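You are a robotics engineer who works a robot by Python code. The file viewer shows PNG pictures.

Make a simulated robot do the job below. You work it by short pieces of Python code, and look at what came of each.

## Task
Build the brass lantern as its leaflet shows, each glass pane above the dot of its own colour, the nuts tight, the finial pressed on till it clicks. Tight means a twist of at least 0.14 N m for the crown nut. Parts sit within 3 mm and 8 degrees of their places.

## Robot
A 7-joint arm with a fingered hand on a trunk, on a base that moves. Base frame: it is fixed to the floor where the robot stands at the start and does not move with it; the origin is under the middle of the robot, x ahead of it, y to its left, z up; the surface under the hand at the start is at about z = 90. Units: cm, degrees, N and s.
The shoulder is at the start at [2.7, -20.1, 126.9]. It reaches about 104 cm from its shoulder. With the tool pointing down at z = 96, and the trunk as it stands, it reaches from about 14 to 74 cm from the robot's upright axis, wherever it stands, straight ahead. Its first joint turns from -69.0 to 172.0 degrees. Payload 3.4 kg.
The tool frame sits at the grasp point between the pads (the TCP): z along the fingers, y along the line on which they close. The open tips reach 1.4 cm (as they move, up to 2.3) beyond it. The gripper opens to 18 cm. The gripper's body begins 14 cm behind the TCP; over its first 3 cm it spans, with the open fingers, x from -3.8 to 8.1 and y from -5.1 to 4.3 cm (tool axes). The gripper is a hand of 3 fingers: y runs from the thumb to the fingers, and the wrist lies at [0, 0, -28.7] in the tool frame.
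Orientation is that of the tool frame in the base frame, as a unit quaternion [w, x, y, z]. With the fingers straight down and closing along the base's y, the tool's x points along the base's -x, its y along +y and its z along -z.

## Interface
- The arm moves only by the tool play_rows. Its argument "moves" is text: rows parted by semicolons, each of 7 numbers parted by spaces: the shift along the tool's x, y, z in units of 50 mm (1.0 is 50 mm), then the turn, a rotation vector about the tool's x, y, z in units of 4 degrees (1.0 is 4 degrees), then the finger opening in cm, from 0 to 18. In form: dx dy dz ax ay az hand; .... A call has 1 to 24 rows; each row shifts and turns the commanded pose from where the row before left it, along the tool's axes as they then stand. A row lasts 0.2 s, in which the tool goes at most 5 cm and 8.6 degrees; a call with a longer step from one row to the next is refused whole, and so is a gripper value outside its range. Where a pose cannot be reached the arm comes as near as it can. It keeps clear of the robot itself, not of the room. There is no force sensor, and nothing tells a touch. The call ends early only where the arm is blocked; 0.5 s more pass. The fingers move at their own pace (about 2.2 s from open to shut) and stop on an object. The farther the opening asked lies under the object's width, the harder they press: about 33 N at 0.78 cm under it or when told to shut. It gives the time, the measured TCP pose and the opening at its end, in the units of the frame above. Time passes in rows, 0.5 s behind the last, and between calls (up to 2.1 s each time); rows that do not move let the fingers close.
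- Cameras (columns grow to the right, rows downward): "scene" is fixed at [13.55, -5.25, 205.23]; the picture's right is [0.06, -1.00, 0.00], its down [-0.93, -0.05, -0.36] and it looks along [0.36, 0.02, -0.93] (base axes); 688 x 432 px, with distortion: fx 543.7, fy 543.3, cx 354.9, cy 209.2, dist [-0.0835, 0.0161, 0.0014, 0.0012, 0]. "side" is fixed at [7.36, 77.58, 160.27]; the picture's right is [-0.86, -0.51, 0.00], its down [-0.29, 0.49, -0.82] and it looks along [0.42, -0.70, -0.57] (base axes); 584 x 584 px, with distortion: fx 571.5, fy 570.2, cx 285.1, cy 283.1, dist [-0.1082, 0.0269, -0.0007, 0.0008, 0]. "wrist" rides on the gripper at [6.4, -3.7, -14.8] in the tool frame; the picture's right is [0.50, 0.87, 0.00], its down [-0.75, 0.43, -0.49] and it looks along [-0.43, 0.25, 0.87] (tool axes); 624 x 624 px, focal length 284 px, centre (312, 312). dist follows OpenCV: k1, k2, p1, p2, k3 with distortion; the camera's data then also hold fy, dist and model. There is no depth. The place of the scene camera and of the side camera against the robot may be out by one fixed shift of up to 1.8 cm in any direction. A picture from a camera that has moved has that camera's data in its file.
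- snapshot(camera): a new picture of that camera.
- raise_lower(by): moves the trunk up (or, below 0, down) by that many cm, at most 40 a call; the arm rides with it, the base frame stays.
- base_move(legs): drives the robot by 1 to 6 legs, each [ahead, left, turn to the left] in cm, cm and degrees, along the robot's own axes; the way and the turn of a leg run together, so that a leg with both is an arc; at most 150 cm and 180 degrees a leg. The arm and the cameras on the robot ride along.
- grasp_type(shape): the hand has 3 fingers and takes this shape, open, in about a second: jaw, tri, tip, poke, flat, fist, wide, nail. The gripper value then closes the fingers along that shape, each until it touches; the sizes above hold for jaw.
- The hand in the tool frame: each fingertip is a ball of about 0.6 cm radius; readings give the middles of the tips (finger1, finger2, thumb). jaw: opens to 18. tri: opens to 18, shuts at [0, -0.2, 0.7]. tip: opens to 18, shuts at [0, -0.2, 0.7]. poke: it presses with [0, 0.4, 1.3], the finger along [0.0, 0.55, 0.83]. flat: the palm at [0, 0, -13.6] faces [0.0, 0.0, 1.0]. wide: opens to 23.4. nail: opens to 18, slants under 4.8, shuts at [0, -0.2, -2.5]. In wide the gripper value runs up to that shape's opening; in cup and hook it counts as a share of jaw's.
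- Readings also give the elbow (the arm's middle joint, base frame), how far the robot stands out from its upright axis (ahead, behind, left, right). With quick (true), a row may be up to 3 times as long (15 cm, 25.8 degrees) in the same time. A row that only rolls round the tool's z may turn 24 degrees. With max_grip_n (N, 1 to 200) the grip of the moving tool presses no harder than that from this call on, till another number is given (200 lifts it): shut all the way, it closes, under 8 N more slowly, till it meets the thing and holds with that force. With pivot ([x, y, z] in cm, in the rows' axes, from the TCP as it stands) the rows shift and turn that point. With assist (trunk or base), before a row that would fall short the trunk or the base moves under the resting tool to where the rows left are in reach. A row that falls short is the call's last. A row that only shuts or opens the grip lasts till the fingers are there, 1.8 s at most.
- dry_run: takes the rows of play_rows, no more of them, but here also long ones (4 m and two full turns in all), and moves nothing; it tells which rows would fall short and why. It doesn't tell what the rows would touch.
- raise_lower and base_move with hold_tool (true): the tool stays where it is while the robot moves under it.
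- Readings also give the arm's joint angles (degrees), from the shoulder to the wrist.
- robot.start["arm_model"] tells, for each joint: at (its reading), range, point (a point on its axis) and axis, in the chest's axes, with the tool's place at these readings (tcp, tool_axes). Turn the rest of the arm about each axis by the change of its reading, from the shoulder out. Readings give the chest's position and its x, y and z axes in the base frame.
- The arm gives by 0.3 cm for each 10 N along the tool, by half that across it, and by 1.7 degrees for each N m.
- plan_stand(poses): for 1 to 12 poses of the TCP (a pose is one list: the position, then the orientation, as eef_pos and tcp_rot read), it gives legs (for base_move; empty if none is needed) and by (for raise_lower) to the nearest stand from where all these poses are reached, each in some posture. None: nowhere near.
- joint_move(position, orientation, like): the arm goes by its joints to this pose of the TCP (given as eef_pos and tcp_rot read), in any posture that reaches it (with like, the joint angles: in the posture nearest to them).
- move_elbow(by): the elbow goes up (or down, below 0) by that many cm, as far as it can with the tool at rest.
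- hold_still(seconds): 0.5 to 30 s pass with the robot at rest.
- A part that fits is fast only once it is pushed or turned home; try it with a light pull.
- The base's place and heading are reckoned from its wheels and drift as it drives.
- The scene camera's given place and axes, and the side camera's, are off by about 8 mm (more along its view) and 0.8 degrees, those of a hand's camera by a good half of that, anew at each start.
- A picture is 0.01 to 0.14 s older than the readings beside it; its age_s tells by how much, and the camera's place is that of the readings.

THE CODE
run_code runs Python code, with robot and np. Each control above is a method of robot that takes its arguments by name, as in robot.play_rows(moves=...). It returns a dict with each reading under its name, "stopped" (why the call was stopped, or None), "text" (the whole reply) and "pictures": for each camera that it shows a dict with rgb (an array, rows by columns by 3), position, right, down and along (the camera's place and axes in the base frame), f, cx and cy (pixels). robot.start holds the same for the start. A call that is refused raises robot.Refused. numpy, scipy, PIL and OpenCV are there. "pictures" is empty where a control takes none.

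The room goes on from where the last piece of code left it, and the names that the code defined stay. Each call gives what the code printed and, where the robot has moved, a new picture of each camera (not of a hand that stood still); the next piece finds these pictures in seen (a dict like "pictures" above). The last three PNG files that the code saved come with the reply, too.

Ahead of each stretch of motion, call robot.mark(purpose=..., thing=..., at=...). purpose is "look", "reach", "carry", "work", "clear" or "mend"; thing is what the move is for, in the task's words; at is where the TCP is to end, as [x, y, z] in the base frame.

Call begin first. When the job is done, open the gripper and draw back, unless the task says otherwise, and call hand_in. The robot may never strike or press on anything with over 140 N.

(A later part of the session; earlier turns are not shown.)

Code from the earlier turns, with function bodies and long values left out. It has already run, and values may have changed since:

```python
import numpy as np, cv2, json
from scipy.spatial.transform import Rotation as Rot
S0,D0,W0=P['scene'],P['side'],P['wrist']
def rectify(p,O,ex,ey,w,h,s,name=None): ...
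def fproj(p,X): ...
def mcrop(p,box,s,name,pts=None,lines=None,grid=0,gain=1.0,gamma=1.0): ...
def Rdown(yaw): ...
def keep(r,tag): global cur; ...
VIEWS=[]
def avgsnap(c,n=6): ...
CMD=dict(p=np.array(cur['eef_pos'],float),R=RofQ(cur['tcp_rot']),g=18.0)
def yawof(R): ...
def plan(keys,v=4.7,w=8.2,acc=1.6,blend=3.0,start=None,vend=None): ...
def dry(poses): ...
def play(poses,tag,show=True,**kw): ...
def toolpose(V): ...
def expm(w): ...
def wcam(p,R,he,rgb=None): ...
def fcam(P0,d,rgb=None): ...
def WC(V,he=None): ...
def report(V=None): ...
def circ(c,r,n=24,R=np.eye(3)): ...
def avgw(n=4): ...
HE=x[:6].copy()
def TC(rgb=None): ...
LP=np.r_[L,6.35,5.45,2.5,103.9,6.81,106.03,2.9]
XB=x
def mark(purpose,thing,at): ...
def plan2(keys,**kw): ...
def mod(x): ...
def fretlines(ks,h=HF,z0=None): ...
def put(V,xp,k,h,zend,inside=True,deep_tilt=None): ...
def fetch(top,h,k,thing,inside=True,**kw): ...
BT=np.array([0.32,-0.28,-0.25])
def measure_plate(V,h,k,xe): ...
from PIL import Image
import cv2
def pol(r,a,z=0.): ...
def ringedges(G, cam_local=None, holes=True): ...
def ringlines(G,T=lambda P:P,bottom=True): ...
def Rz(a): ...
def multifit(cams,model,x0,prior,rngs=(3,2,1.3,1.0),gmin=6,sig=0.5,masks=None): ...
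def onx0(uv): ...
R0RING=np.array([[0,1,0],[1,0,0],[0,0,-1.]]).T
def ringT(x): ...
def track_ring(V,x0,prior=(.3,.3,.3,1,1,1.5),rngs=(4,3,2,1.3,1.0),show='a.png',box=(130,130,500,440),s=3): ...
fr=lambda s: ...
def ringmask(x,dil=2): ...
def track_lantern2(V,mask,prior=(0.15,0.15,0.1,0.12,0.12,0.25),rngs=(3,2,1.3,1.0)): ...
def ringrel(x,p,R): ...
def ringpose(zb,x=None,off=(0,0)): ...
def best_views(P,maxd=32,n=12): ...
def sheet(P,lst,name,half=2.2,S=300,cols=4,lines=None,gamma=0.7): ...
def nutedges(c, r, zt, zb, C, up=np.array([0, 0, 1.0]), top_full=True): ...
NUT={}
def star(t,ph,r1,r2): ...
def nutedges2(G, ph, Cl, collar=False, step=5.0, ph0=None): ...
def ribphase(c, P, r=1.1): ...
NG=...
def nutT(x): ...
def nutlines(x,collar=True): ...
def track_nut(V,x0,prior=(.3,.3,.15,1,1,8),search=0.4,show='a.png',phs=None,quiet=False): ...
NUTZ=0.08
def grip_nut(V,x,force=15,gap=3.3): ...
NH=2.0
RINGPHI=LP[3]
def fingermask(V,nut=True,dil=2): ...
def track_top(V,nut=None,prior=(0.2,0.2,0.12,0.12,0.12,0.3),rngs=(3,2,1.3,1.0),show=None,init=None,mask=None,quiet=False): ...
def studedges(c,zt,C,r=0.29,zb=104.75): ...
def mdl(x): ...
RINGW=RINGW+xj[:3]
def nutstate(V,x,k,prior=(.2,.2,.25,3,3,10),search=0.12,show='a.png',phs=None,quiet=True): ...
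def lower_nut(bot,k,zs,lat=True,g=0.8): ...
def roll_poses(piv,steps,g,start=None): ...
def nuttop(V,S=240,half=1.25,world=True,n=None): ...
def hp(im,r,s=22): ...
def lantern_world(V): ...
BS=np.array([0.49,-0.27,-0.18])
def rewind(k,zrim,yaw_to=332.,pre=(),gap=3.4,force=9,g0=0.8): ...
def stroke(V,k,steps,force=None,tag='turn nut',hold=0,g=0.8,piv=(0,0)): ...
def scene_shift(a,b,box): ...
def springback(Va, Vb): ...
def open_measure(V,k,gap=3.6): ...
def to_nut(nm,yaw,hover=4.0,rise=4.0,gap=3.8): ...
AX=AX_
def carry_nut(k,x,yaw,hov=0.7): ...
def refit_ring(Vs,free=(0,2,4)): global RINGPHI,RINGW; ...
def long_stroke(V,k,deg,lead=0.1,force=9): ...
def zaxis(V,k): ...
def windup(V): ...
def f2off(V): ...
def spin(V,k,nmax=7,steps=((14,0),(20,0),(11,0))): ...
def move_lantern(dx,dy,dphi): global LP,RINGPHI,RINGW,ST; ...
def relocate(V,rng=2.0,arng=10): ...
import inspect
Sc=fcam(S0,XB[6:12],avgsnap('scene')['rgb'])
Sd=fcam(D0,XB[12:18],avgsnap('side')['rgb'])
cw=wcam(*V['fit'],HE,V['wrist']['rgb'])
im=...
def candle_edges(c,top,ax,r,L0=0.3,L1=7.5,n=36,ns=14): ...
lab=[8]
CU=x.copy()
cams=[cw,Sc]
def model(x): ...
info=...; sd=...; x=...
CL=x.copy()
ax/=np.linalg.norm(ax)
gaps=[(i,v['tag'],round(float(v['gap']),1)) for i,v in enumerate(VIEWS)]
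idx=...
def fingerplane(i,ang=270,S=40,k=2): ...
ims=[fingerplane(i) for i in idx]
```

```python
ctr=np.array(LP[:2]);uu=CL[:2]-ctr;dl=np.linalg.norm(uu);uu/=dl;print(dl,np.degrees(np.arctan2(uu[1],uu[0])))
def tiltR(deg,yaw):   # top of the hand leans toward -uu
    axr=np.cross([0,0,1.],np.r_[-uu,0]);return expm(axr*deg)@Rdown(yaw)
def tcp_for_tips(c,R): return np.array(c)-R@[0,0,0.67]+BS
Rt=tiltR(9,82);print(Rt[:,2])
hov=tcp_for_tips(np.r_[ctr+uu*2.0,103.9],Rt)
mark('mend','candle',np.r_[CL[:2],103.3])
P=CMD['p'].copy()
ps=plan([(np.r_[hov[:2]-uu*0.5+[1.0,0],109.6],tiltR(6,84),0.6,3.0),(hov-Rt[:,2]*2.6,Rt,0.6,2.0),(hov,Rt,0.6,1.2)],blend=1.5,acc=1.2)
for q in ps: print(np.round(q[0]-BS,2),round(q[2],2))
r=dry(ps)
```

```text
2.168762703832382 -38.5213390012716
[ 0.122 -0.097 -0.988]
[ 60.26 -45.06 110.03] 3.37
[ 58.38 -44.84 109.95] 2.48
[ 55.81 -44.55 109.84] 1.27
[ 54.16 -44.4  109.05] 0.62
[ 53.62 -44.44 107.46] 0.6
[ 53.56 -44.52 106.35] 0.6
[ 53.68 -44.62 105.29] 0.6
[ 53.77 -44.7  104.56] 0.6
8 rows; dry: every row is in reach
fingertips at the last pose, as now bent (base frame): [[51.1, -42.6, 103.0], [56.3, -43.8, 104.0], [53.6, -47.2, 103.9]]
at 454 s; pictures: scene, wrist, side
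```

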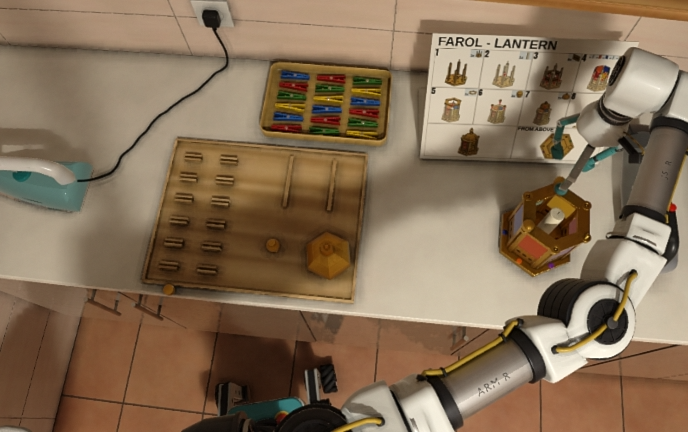

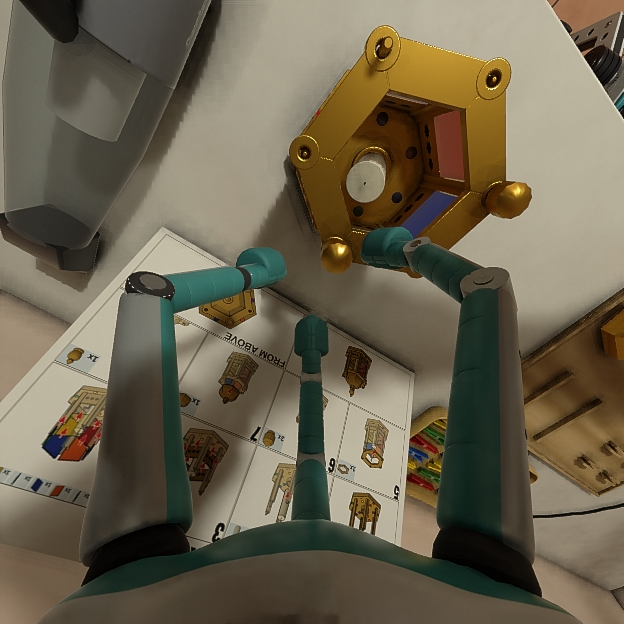

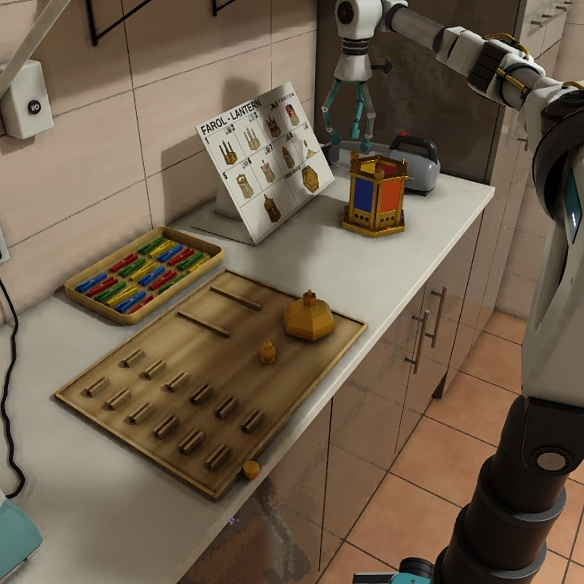

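```python
mid=hov-Rt[:,2]*2.3
ps=plan([(np.r_[hov[:2]-uu*0.5+[1.0,0],109.6],tiltR(6,84),0.6,3.0),(mid,Rt,0.6,1.6)],blend=1.5,acc=1.2)
V=play(ps,'over candle');V['wrist']['rgb']=avgw();report(V)
p,R=track_top(V,None,show='b.png')
```

```text
over candle t 456.0 pos [53.52, -44.52, 106.76] err [-0.461  0.222  0.107] rot err [-0.12  0.29 -0.54] gap 0.67 j [60.7, 99.6, -64.3, 78.0, -89.7, 79.8, 90.0] chest [3.15, 17.96, 134.53]
 cam-derived [ 53.48 -44.38 106.85] cmd-meas [ 0.5  -0.36 -0.2 ] rot [ 0.07 -0.25  0.41] yaw 81.3 eef-cam [ 0.04 -0.14 -0.09] tips [[0.73, 0.5, 0.7], [-0.81, 0.45, 0.72], [0.01, -0.94, 0.67]]
top: n 181 / 189 med 0.26 p [ 53.28 -44.47 106.84] yaw 81.25 sd [0.01 0.01 0.01 0.05 0.05 0.06] cmd-fit [ 0.7  -0.27 -0.19] [ 0.06 -0.16  0.45] read-fit [0.2  0.08 0.01]
at 456 s; pictures: scene, wrist, side, b.png
```

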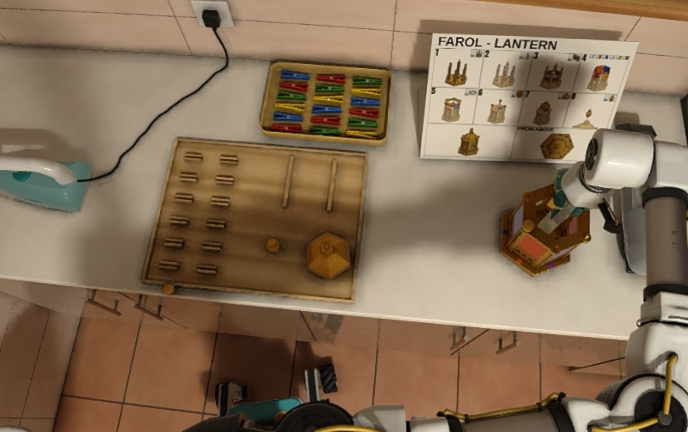

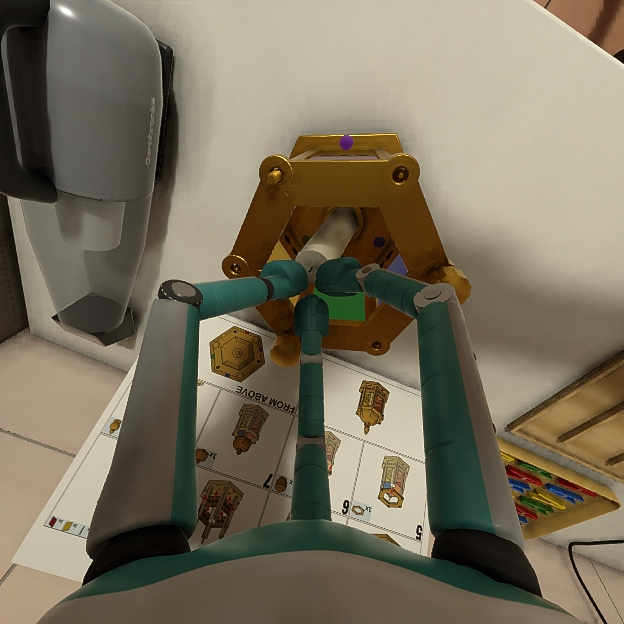

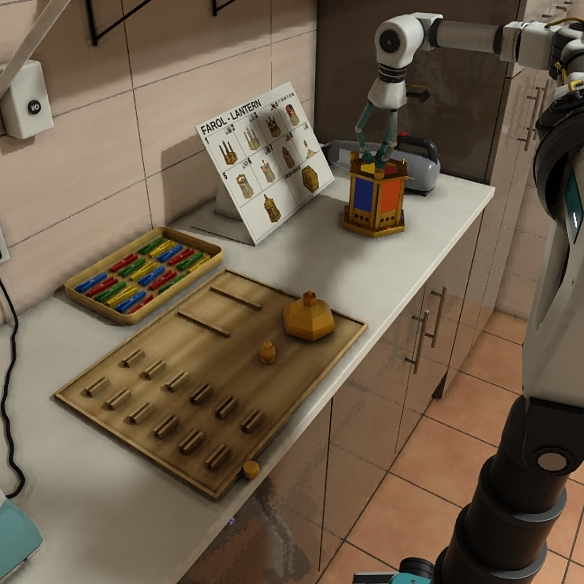

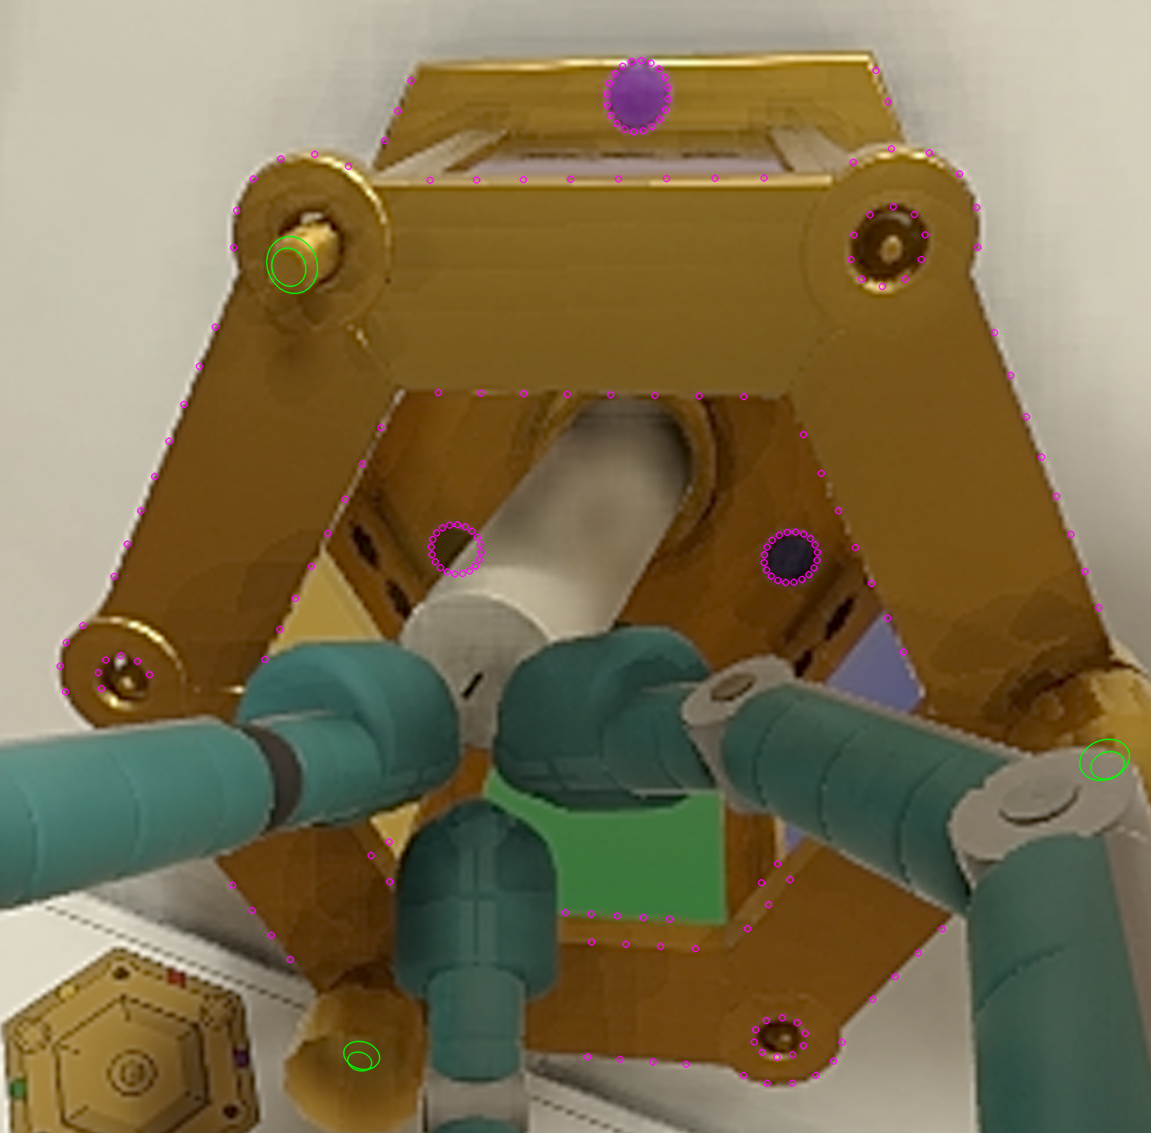

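```python
def fit_candle(V,x0,extra=(),prior=(.3,.3,.3,.06,.06),name='a.png',rngs=(3,2,1.3)):
    c=wcam(*V['fit'],HE,V['wrist']['rgb']);p0,R0=V['fit']
    rm=ringmask(np.r_[R0.T@(RINGW-p0),np.degrees(Rot.from_matrix(R0.T@Rz(RINGPHI)@R0RING.T).as_rotvec())]);fm=fingermask(V,None)
    cams=[c]+list(extra)
    def model(x):
        return [tuple(fproj(cc,E) for E in candle_edges(cc,x[:3],np.r_[x[3:5],1.],CU[3],L1=8.0,ns=24)) for cc in cams]
    x,sd,info=multifit([cc['rgb'] for cc in cams],model,x0,np.array(prior),rngs=rngs,masks=[lambda uv:rm(uv)|fm(uv)]+[None]*len(extra))
    ax=np.r_[x[3:5],1];ax/=np.linalg.norm(ax)
    print('top',x[:3].round(2),'off',(x[:2]-LP[:2]).round(2),'lean %.1f dir %.0f'%(np.degrees(np.arccos(ax[2])),np.degrees(np.arctan2(ax[1],ax[0]))),'foot',(x[:3]-10.1*ax-np.r_[LP[:2],0]).round(2),sd.round(3),info)
    E=candle_edges(c,x[:3],ax,CU[3],L1=9.0)[0];uv=fproj(c,E);m=uv.mean(0)
    mcrop(c,(m[0]-60,m[1]-70,m[0]+60,m[1]+60),8,name,pts=E,lines=[circ([LP[0],LP[1],93.2],1.9)],gamma=0.65)
    return x
CL2=fit_candle(V,CL,extra=[cw])
```

```text
top [ 53.97 -44.87 101.79] off [ 1.68 -1.36] lean 13.6 dir -39 foot [-0.17  0.13 91.97] [0.009 0.011 0.043 0.004 0.002] [(52, 84, 0.23), (83, 84, 0.16)]
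at 456 s; pictures: a.png
```

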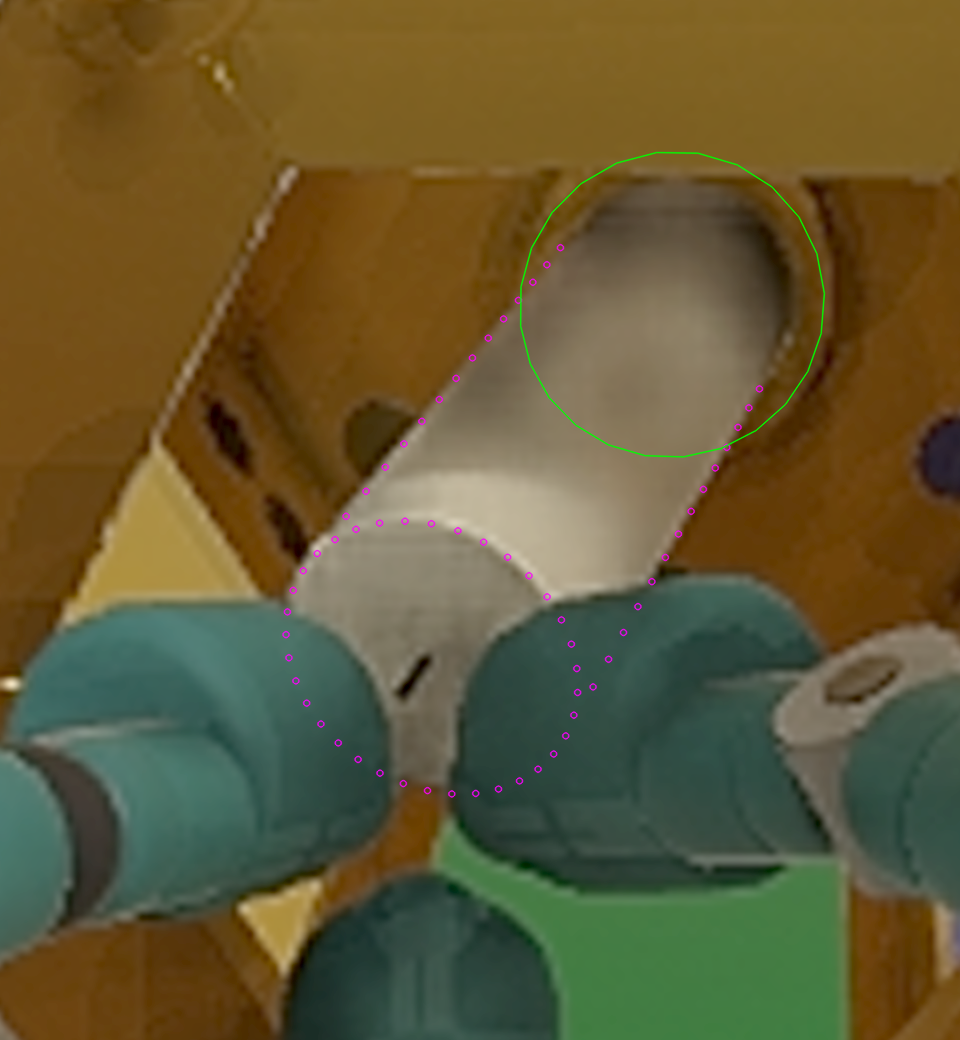

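```python
uu=CL2[:2]-ctr;dl=np.linalg.norm(uu);uu/=dl;U=np.r_[uu,0];Z=np.array([0,0,1.])
th0=13.6;LC=10.0
def candle_frame(th):
    a=np.radians(th);axc=Z*np.cos(a)+U*np.sin(a);uc=U*np.cos(a)-Z*np.sin(a);return axc,uc
ax0,uc0=candle_frame(th0);PIV=CL2[:3]-LC*ax0+1.5*uc0;print('pivot',PIV-np.r_[ctr,0])
off=V['cmd']['p']-V['fit'][0];f1=V['tips'][0]+np.r_[AX,0]
def drag_pose(th,press):
    s=1-th/th0;axc,uc=candle_frame(th);R=tiltR(9-7*s,82)
    tip=PIV+uc*(-1.5-0.95+0.2*s)+axc*(LC+0.6-press)
    return tip-R@f1+off,R
pT,RT=drag_pose(th0,0.25);print(pT-off,(pT-off+RT@[-0.1,0,0.7]-np.r_[ctr,0])@U)
for th in (9,4,0.5): print(th,(drag_pose(th,0.25)[0]-off).round(2))
ps=plan([(pT-RT[:,2]*0.6,RT,0.6,1.6),(pT,RT,0.6,0.4)],blend=0.3,acc=1.0)
print(len(ps))
V=play(ps,'touch candle');V['wrist']['rgb']=avgw();print(V['tips'].tolist())
p,R=track_top(V,None);CL3=fit_candle(V,CL2,prior=(.3,.3,.05,.06,.06))
```

```text
pivot [ 0.989 -0.796 91.714]
[ 53.78  -44.852 103.166] 2.194086132318217
9 [ 53.19 -44.38 103.1 ]
4 [ 52.56 -43.87 102.95]
0.5 [ 52.12 -43.52 102.81]
5
touch candle t 457.4 pos [54.04, -44.76, 103.52] err [-0.441  0.367  0.542] rot err [-0.02 -0.32 -0.39] gap 0.68 j [58.5, 98.4, -67.2, 76.3, -88.4, 74.5, 89.4] chest [3.05, 18.1, 134.54]
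[[0.71, 0.42, 0.76], [-0.76, 0.38, 0.77], [0.01, -0.94, 0.67]]
top: n 178 / 189 med 0.24 p [ 53.82 -44.76 103.55] yaw 81.33 sd [0.   0.01 0.01 0.04 0.04 0.06] cmd-fit [ 0.66 -0.37 -0.57] [-0.14  0.44  0.33] read-fit [ 0.23  0.07 -0.02]
top [ 53.99 -44.92 101.79] off [ 1.7 -1.4] lean 13.5 dir -40 foot [-0.1   0.12 91.97] [0.03  0.022 0.05  0.012 0.004] [(36, 84, 0.04)]
at 457 s; pictures: scene, wrist, side, a.png
```

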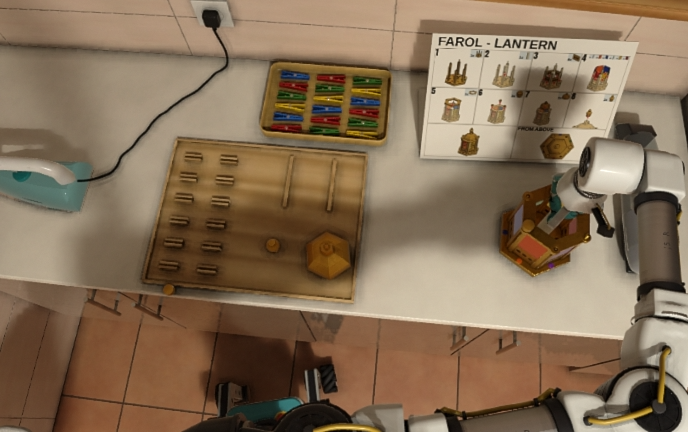

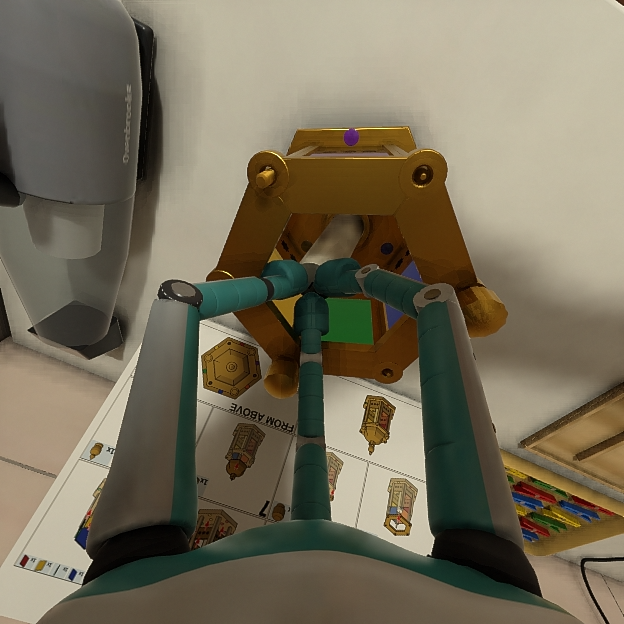

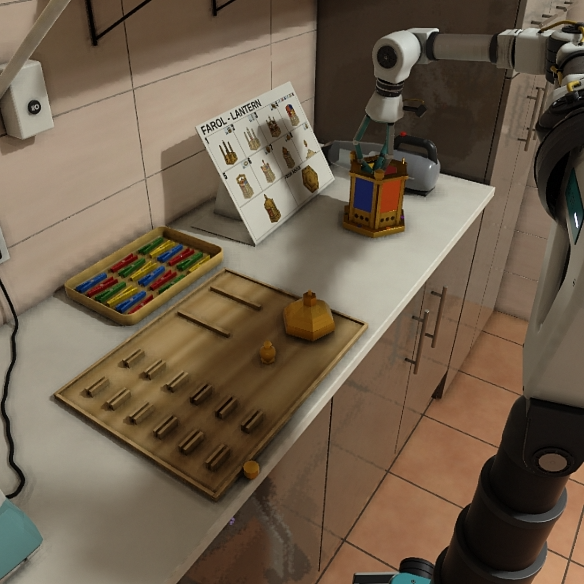

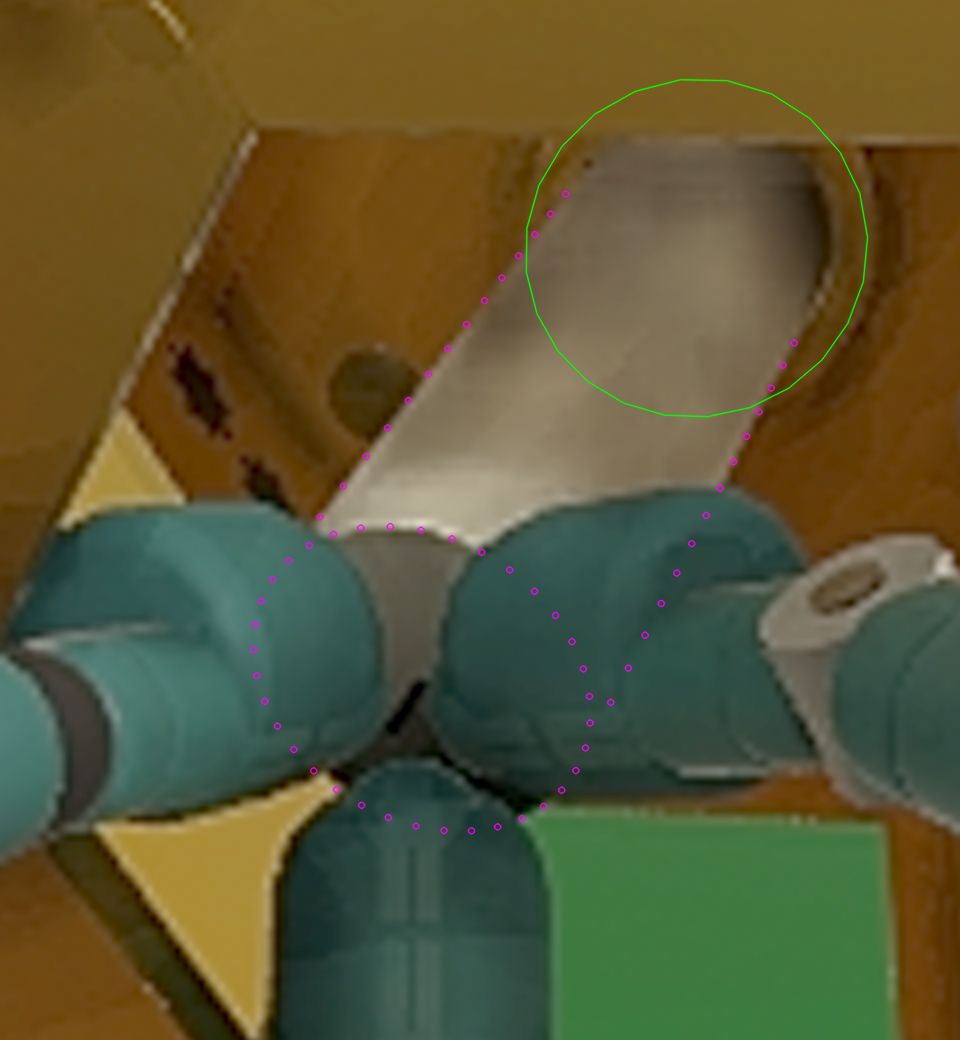

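```python
mark('mend','candle',np.r_[ctr,103.2])
ps=[]
for th in (12.8,11.2,9.0,6.6,4.3,2.4,1.2,0.8):
    pp,RR=drag_pose(th,0.17);ps.append((pp,RR,0.6))
V=play(ps,'right candle');V['wrist']['rgb']=avgw();print(V['tips'].tolist())
p,R=track_top(V,None);CL3=fit_candle(V,np.r_[ctr+uu*0.2,101.8,uu*0.02],prior=(.5,.5,.05,.06,.06),rngs=(6,4,2,1.3))
```

```text
right candle t 459.1 pos [52.45, -43.59, 103.23] err [-0.411  0.233  0.51 ] rot err [-0.02 -0.32 -0.26] gap 0.73 j [58.2, 96.6, -66.4, 73.0, -85.6, 80.6, 86.7] chest [3.09, 18.09, 134.54]
[[0.64, 0.45, 0.63], [-0.8, 0.37, 0.75], [0.01, -0.94, 0.67]]
top: n 155 / 164 med 0.35 p [ 52.29 -43.55 103.27] yaw 81.94 sd [0.01 0.01 0.01 0.06 0.06 0.07] cmd-fit [ 0.57 -0.27 -0.55] [-0.18  0.36  0.03] read-fit [ 0.17  0.05 -0.06]
top [ 52.27 -43.44 101.79] off [-0.02  0.07] lean 0.8 dir 14 foot [-0.16  0.04 91.69] [0.032 0.035 0.048 0.009 0.007] [(28, 84, 0.19)]
at 460 s; pictures: scene, wrist, side, a.png
```

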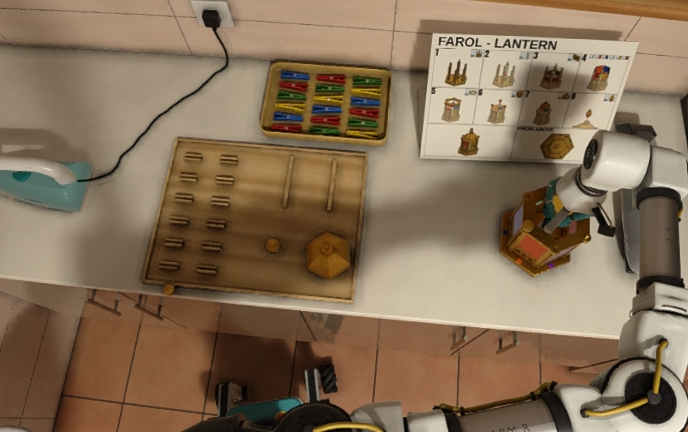

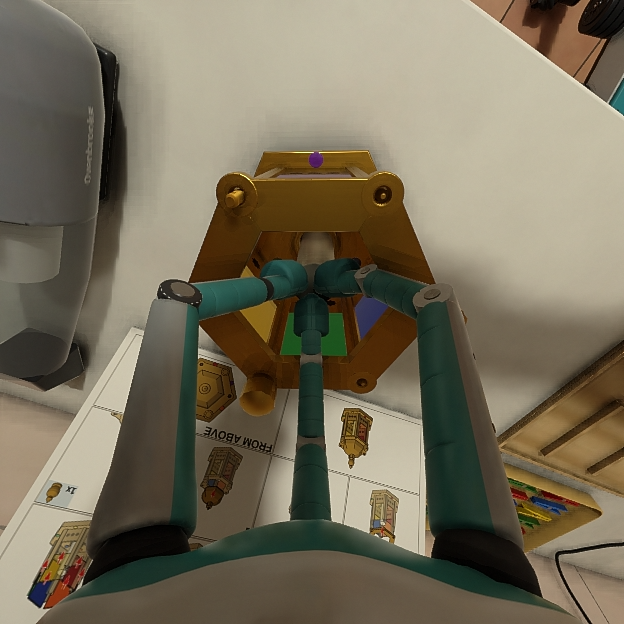

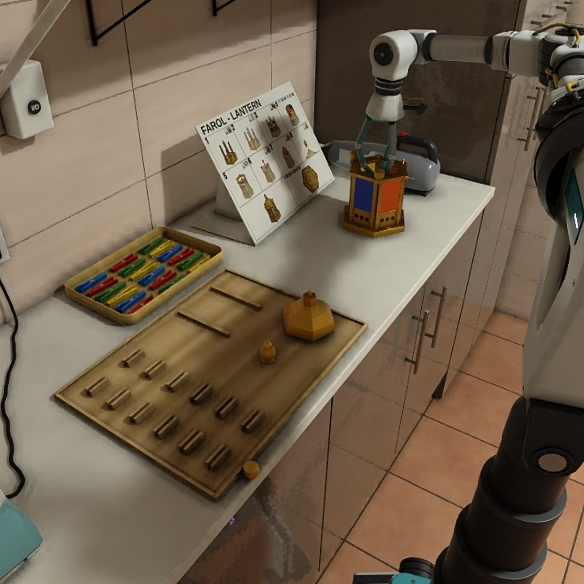

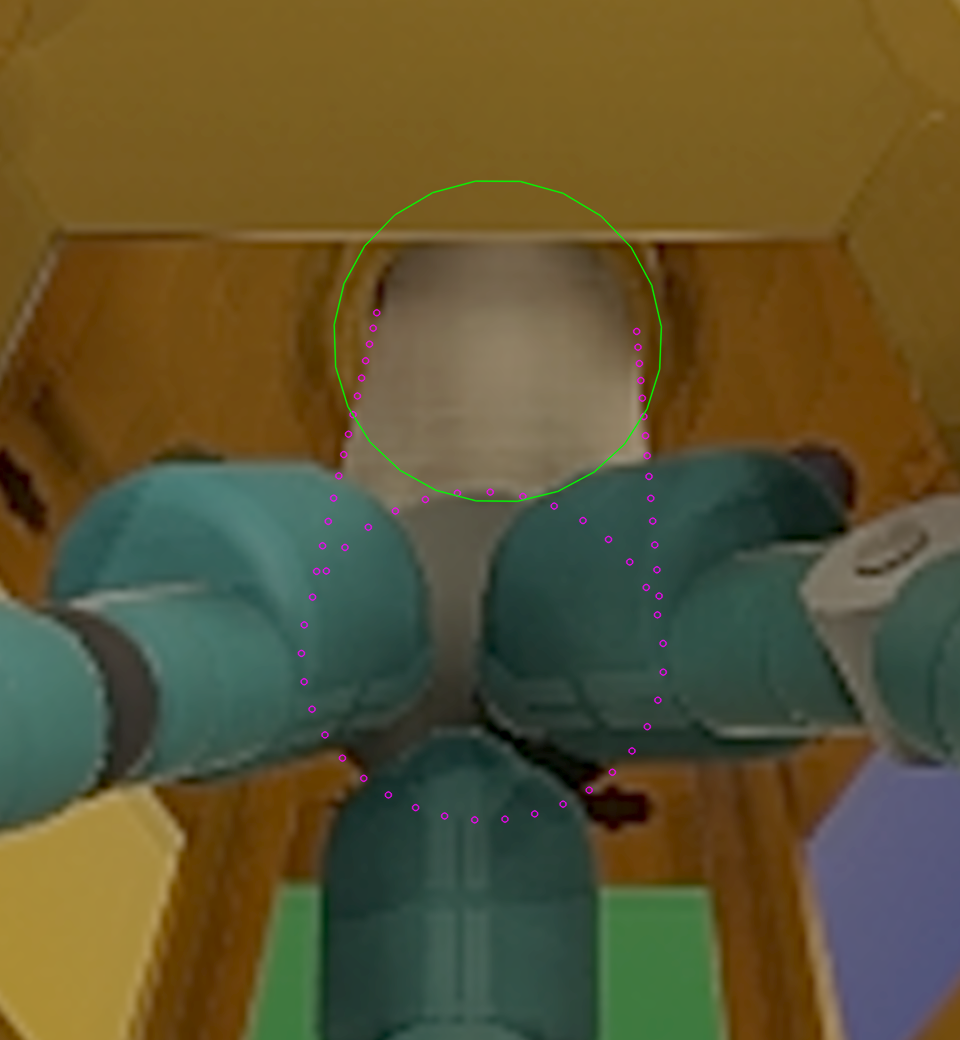

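```python
print(NUT,NG,NUTZ,NH)
Pn=NUT['C'][:3]-[0,0,1]
bv=best_views(Pn,maxd=36);print(bv)
lst=[(WC(VIEWS[b[0]]),b[0]) for b in sorted(bv,key=lambda b:b[1])[:10]]+[(Sc,'scene'),(Sd,'side')]
Lr=[circ(NUT['C'][:3],1.14),circ(NUT['C'][:3]-[0,0,NH],1.14),np.array([[39.3,31,91.2],[39.3,40,91.2]])]
sheet(Pn,lst,'a.png',half=4,S=400,lines=Lr)
```

```text
{'A': array([64.717, 17.549, 92.51 , 12.978]), 'B': array([55.151, 20.436, 92.466, 25.917]), 'C': array([37.727, 35.407, 91.886, -1.137])} {'r1': np.float64(1.1355018455874257), 'r2': np.float64(1.0756227623510815), 'h': np.float64(1.1801918493551855)} 0.08 2.0
[(1, np.float64(34.6), 16, 42, array([376.,  61.])), (2, np.float64(24.6), 23, 36, array([429.,  19.])), (3, np.float64(24.9), 23, 35, array([427.,  26.])), (18, np.float64(35.8), 57, -14, array([555., 395.])), (24, np.float64(31.8), 52, -16, array([515., 373.])), (33, np.float64(27.9), 45, -19, array([473., 347.])), (41, np.float64(34.7), 26, -25, array([391., 270.])), (48, np.float64(32.9), 18, -36, array([354., 247.])), (72, np.float64(33.4), 45, -39, array([399., 381.])), (78, np.float64(30.6), 40, -48, array([359., 362.]))]
at 460 s; pictures: a.png
```

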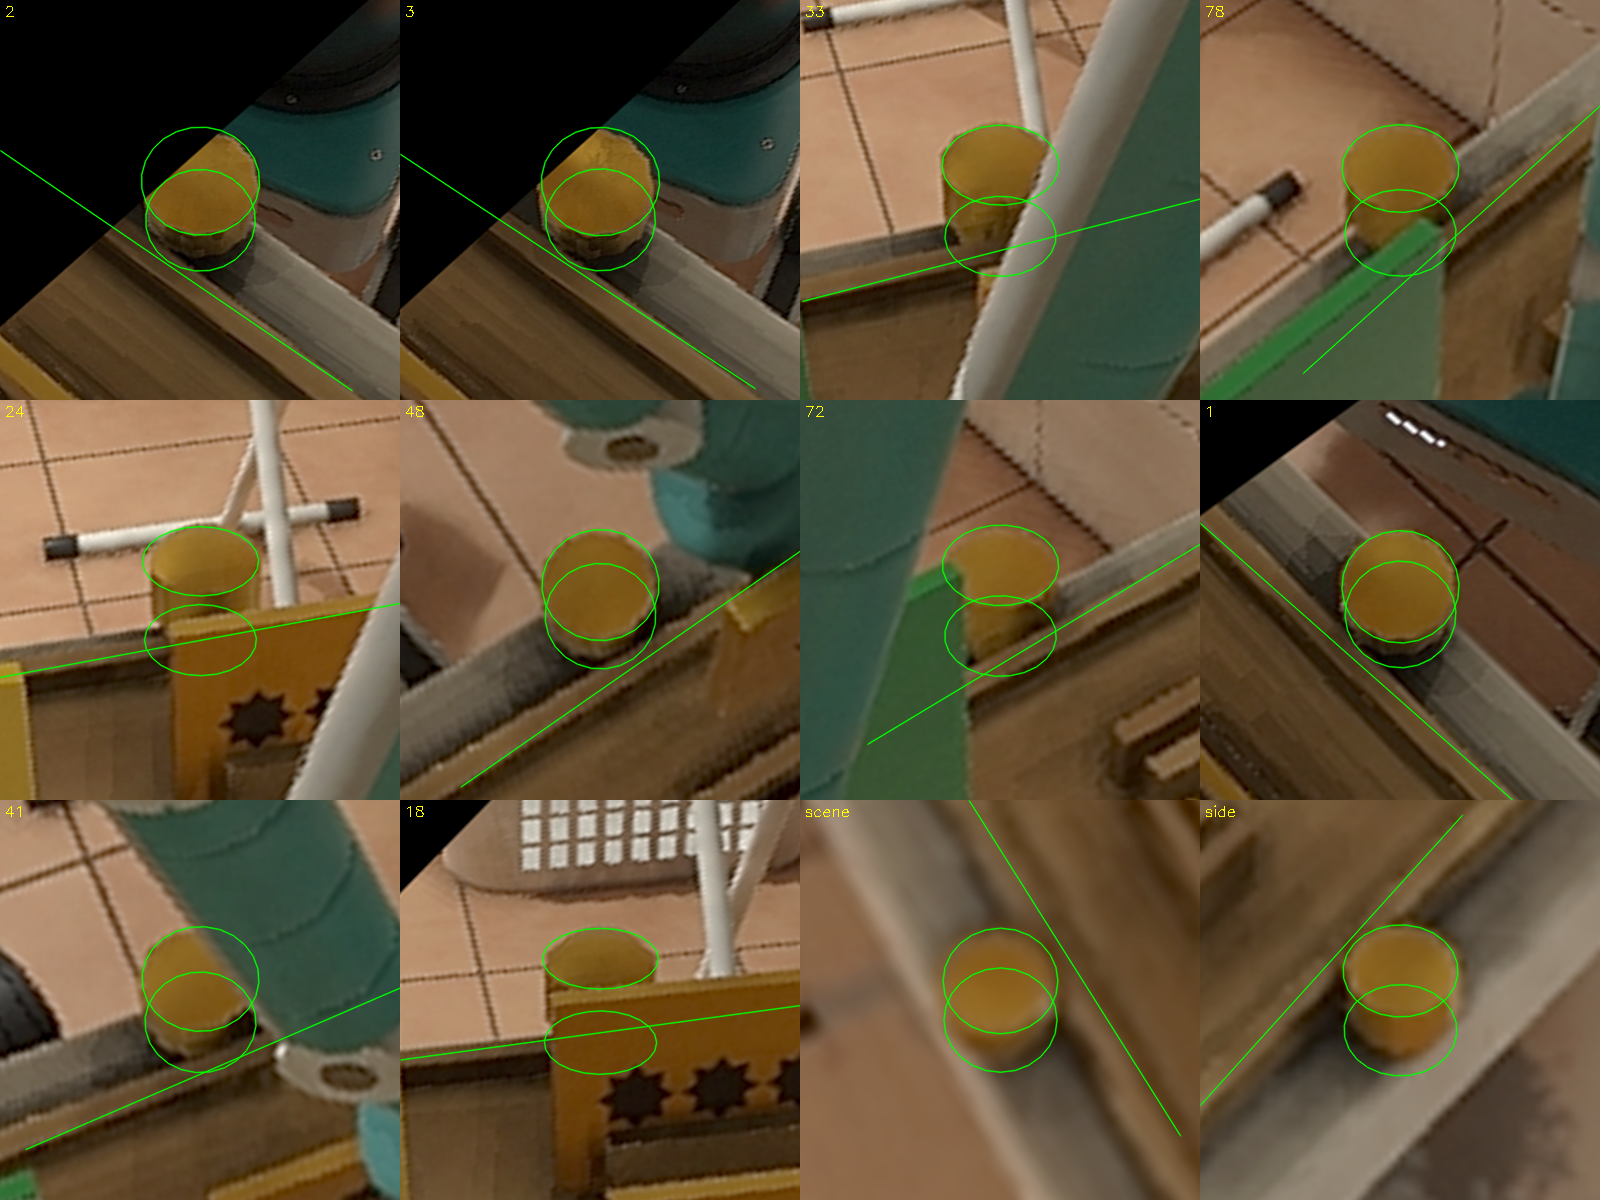

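```python
cs=[(WC(VIEWS[i]),i) for i in (2,1,48,41,78,33,24)]+[(Sc,'scene'),(Sd,'side')]
# profiles across the rim, on planes z, averaged along y near the nut
import matplotlib
ims=[]
for c,l in cs:
    im=rectify(c,np.array([35.5,42.,91.0]),np.array([1.,0,0]),np.array([0,-1.,0]),6,13,32).copy()
    im=np.clip(255*(im/255.)**0.7,0,255).astype(np.uint8)
    for x in (36,37,38,39,40,41):
        for y in range(0,im.shape[0],32): cv2.circle(im,(int((x-35.5)*32),y),1,(0,255,255) if x!=39 else (255,0,0),-1)
    C=np.array(c['position']);cv2.putText(im,'%s %.2f'%(l,(C[0]-39.2)/(C[2]-91)),(3,15),0,0.5,(0,255,0),1);ims.append(im)
im=np.hstack(ims);Image.fromarray(cv2.resize(im,None,fx=1.1,fy=1.1)).save('a.png')
```

```text
Traceback (most recent call last):
  File "code157", line 4, in <module>
    import matplotlib
ModuleNotFoundError: No module named 'matplotlib'
at 460 s; pictures: none, as the robot has not moved
```

```python
ims=[]
for c,l in cs:
    im=rectify(c,np.array([36,41.,91.0]),np.array([1.,0,0]),np.array([0,-1.,0]),5,11,40).copy()
    im=np.clip(255*(im/255.)**0.7,0,255).astype(np.uint8)
    for x in (37,38,39,40):
        for y in range(0,im.shape[0],40): cv2.circle(im,(int((x-36)*40),y),1,(0,255,255) if x!=39 else (255,0,0),-1)
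    C=np.array(c['position']);cv2.putText(im,'%s %.2f'%(l,(C[0]-39.2)/(C[2]-91)),(3,15),0,0.5,(0,255,0),1);ims.append(im)
ims.append(np.zeros_like(im))
im=np.vstack([np.hstack(ims[:5]),np.hstack(ims[5:])]);Image.fromarray(cv2.resize(im,None,fx=1.5,fy=1.5,interpolation=cv2.INTER_CUBIC)).save('a.png')
```

```text
at 460 s; pictures: a.png
```

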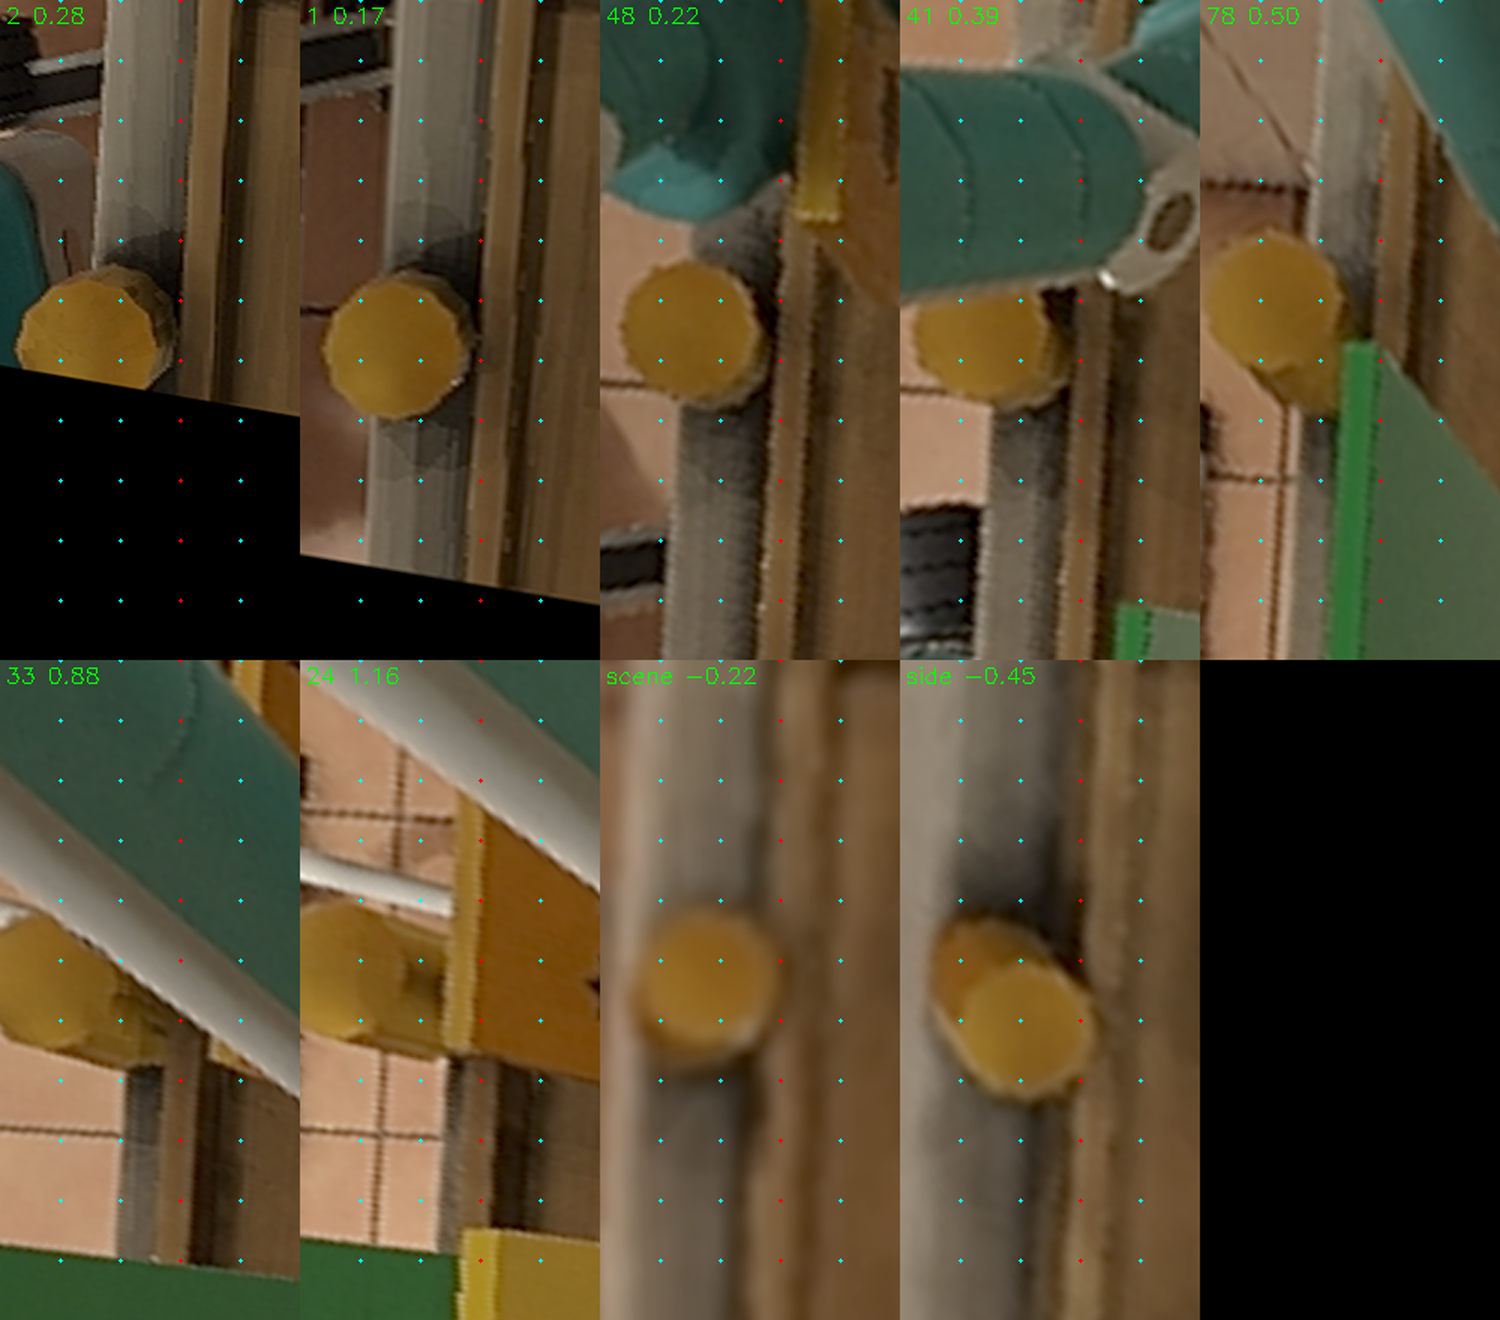

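```python
N=NUT['C'];g=N[:3]+[0,0,0.6];yaw=237.0
mark('reach','nut',g)
P=CMD['p'].copy();y0=CMD['yaw'];pre=g+BT+[0,0,3.0]
d=pre[:2]-P[:2];Lt=np.linalg.norm(d);d/=Lt;fr=lambda s:y0+(yaw-y0)*(0.12+0.88*s/Lt)
ks=[(P+[0,0,2.0],y0,CMD['R'],0.6,1.8),(P+[0,0,7.6],fr(0),None,0.6,3.2),(np.r_[P[:2]+d*14,111.8],fr(14),None,2.0),(np.r_[pre[:2]-d*30,108.5],fr(Lt-30),None,3.2),(np.r_[pre[:2]-d*8,101.5],fr(Lt-8),None,3.2),(pre+[0,0,1.5],yaw,None,3.2),(pre,yaw,None,3.2)]
ps=plan2(ks,blend=1.6,v=4.7,w=8.4,acc=1.8)
for q in ps: print(np.round(q[0],1),round(yawof(q[1])),round(q[2],1))
r=dry(ps)
```

```text
[ 52.9 -43.8 104. ] 82 0.6
[ 52.9 -43.8 105.7] 85 0.6
[ 52.9 -43.8 107.4] 91 0.6
[ 52.9 -43.8 109.1] 97 0.6
[ 52.7 -42.8 110.4] 102 0.7
[ 51.8 -38.4 110.9] 110 1.1
[ 51.  -33.9 111.4] 118 1.6
[ 50.1 -29.3 111.7] 126 2.0
[ 49.3 -24.7 111.3] 134 2.2
[ 48.4 -20.1 110.9] 141 2.3
[ 47.6 -15.6 110.5] 149 2.5
[ 46.7 -11.  110. ] 157 2.6
[ 45.8  -6.4 109.6] 165 2.8
[ 45.   -1.9 109.2] 173 2.9
[ 44.1   2.7 108.8] -179 3.1
[ 43.3   7.2 108. ] -171 3.2
[ 42.5  11.6 106.6] -164 3.2
[ 41.6  16.  105.2] -156 3.2
[ 40.8  20.4 103.7] -149 3.2
[ 40.   24.7 102.3] -141 3.2
[ 39.2  28.9 100.5] -134 3.2
[38.5 32.7 98.2] -127 3.2
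[38.1 35.  96.4] -123 3.2
[38.  35.1 95.2] -123 3.2
24 rows; dry: every row is in reach
fingertips at the last pose, as now bent (base frame): [[38.4, 34.8, 94.6], [37.2, 35.6, 94.5], [38.6, 36.3, 94.5]]
at 460 s; pictures: scene, wrist, side
```

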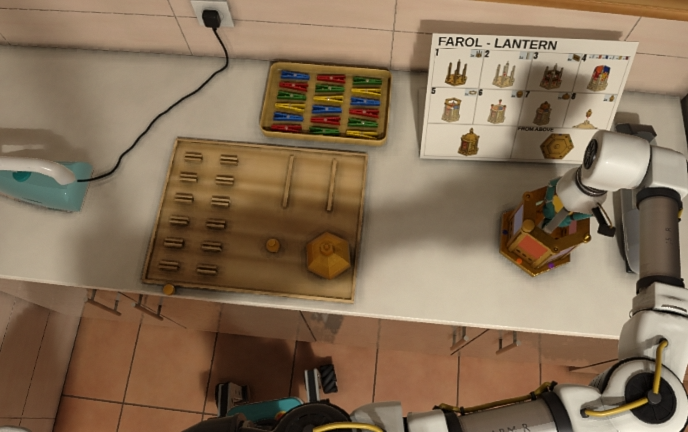

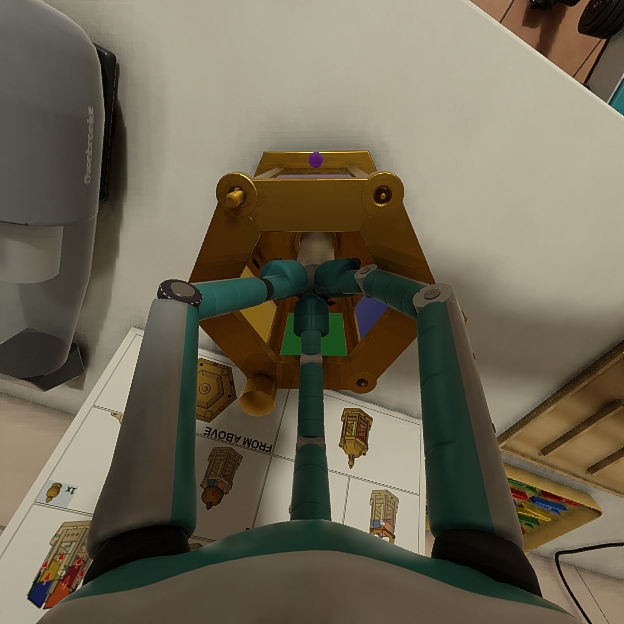

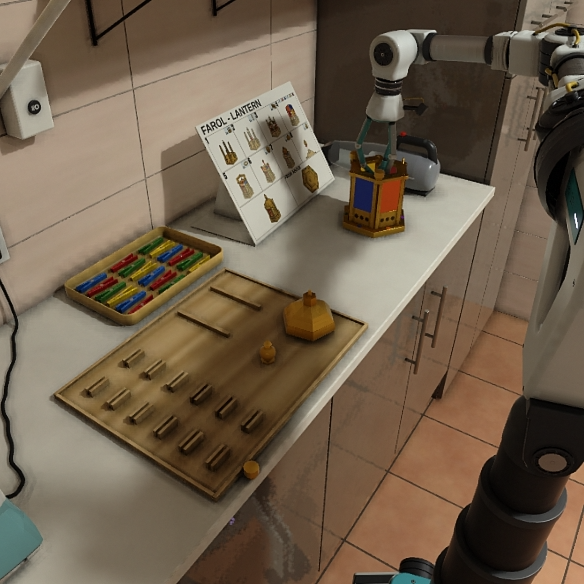

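```python
V=play(ps,'pre nut C');V['wrist']['rgb']=avgw();report(V)
p,R=toolpose(V);x0=np.r_[R.T@(N[:3]-p),0,0,(N[3]-yawof(R))%30]
xn=track_nut(V,x0);print('nut world',(p+R@xn[:3]).round(2))
Sc=fcam(S0,XB[6:12],avgsnap('scene')['rgb'])
uv=fproj(Sc,np.array([[*ctr,99]]))[0]
mcrop(Sc,(uv[0]-55,uv[1]-55,uv[0]+55,uv[1]+55),8,'b.png',lines=[circ([*ctr,101.85],1.5)],gamma=0.7)
```

```text
pre nut C t 467.6 pos [38.09, 35.69, 95.26] err [0.043 0.563 0.024] rot err [ 0.11 -0.03 -0.61] gap 3.09 j [71.0, 13.9, -84.2, 100.6, -108.4, 94.3, 40.3] chest [3.23, 18.75, 134.88]
 cam-derived [38.05 35.67 95.42] cmd-meas [-0.   -0.54 -0.19] rot [-0.08 -0.09  0.58] yaw -123.58 eef-cam [ 0.04  0.02 -0.16] tips [[1.93, 1.1, 0.56], [-1.87, 1.14, 0.86], [-0.07, -2.23, 0.81]]
nut: n 94 / 102 med 0.14 [-0.05  0.38  3.46 -0.3   0.17  2.86] +- [0.02 0.01 0.06 0.58 0.47 0.84]
nut world [37.8  35.39 91.96]
scene diff 0.8534208566609245
at 468 s; pictures: scene, wrist, side, a.png, b.png
```

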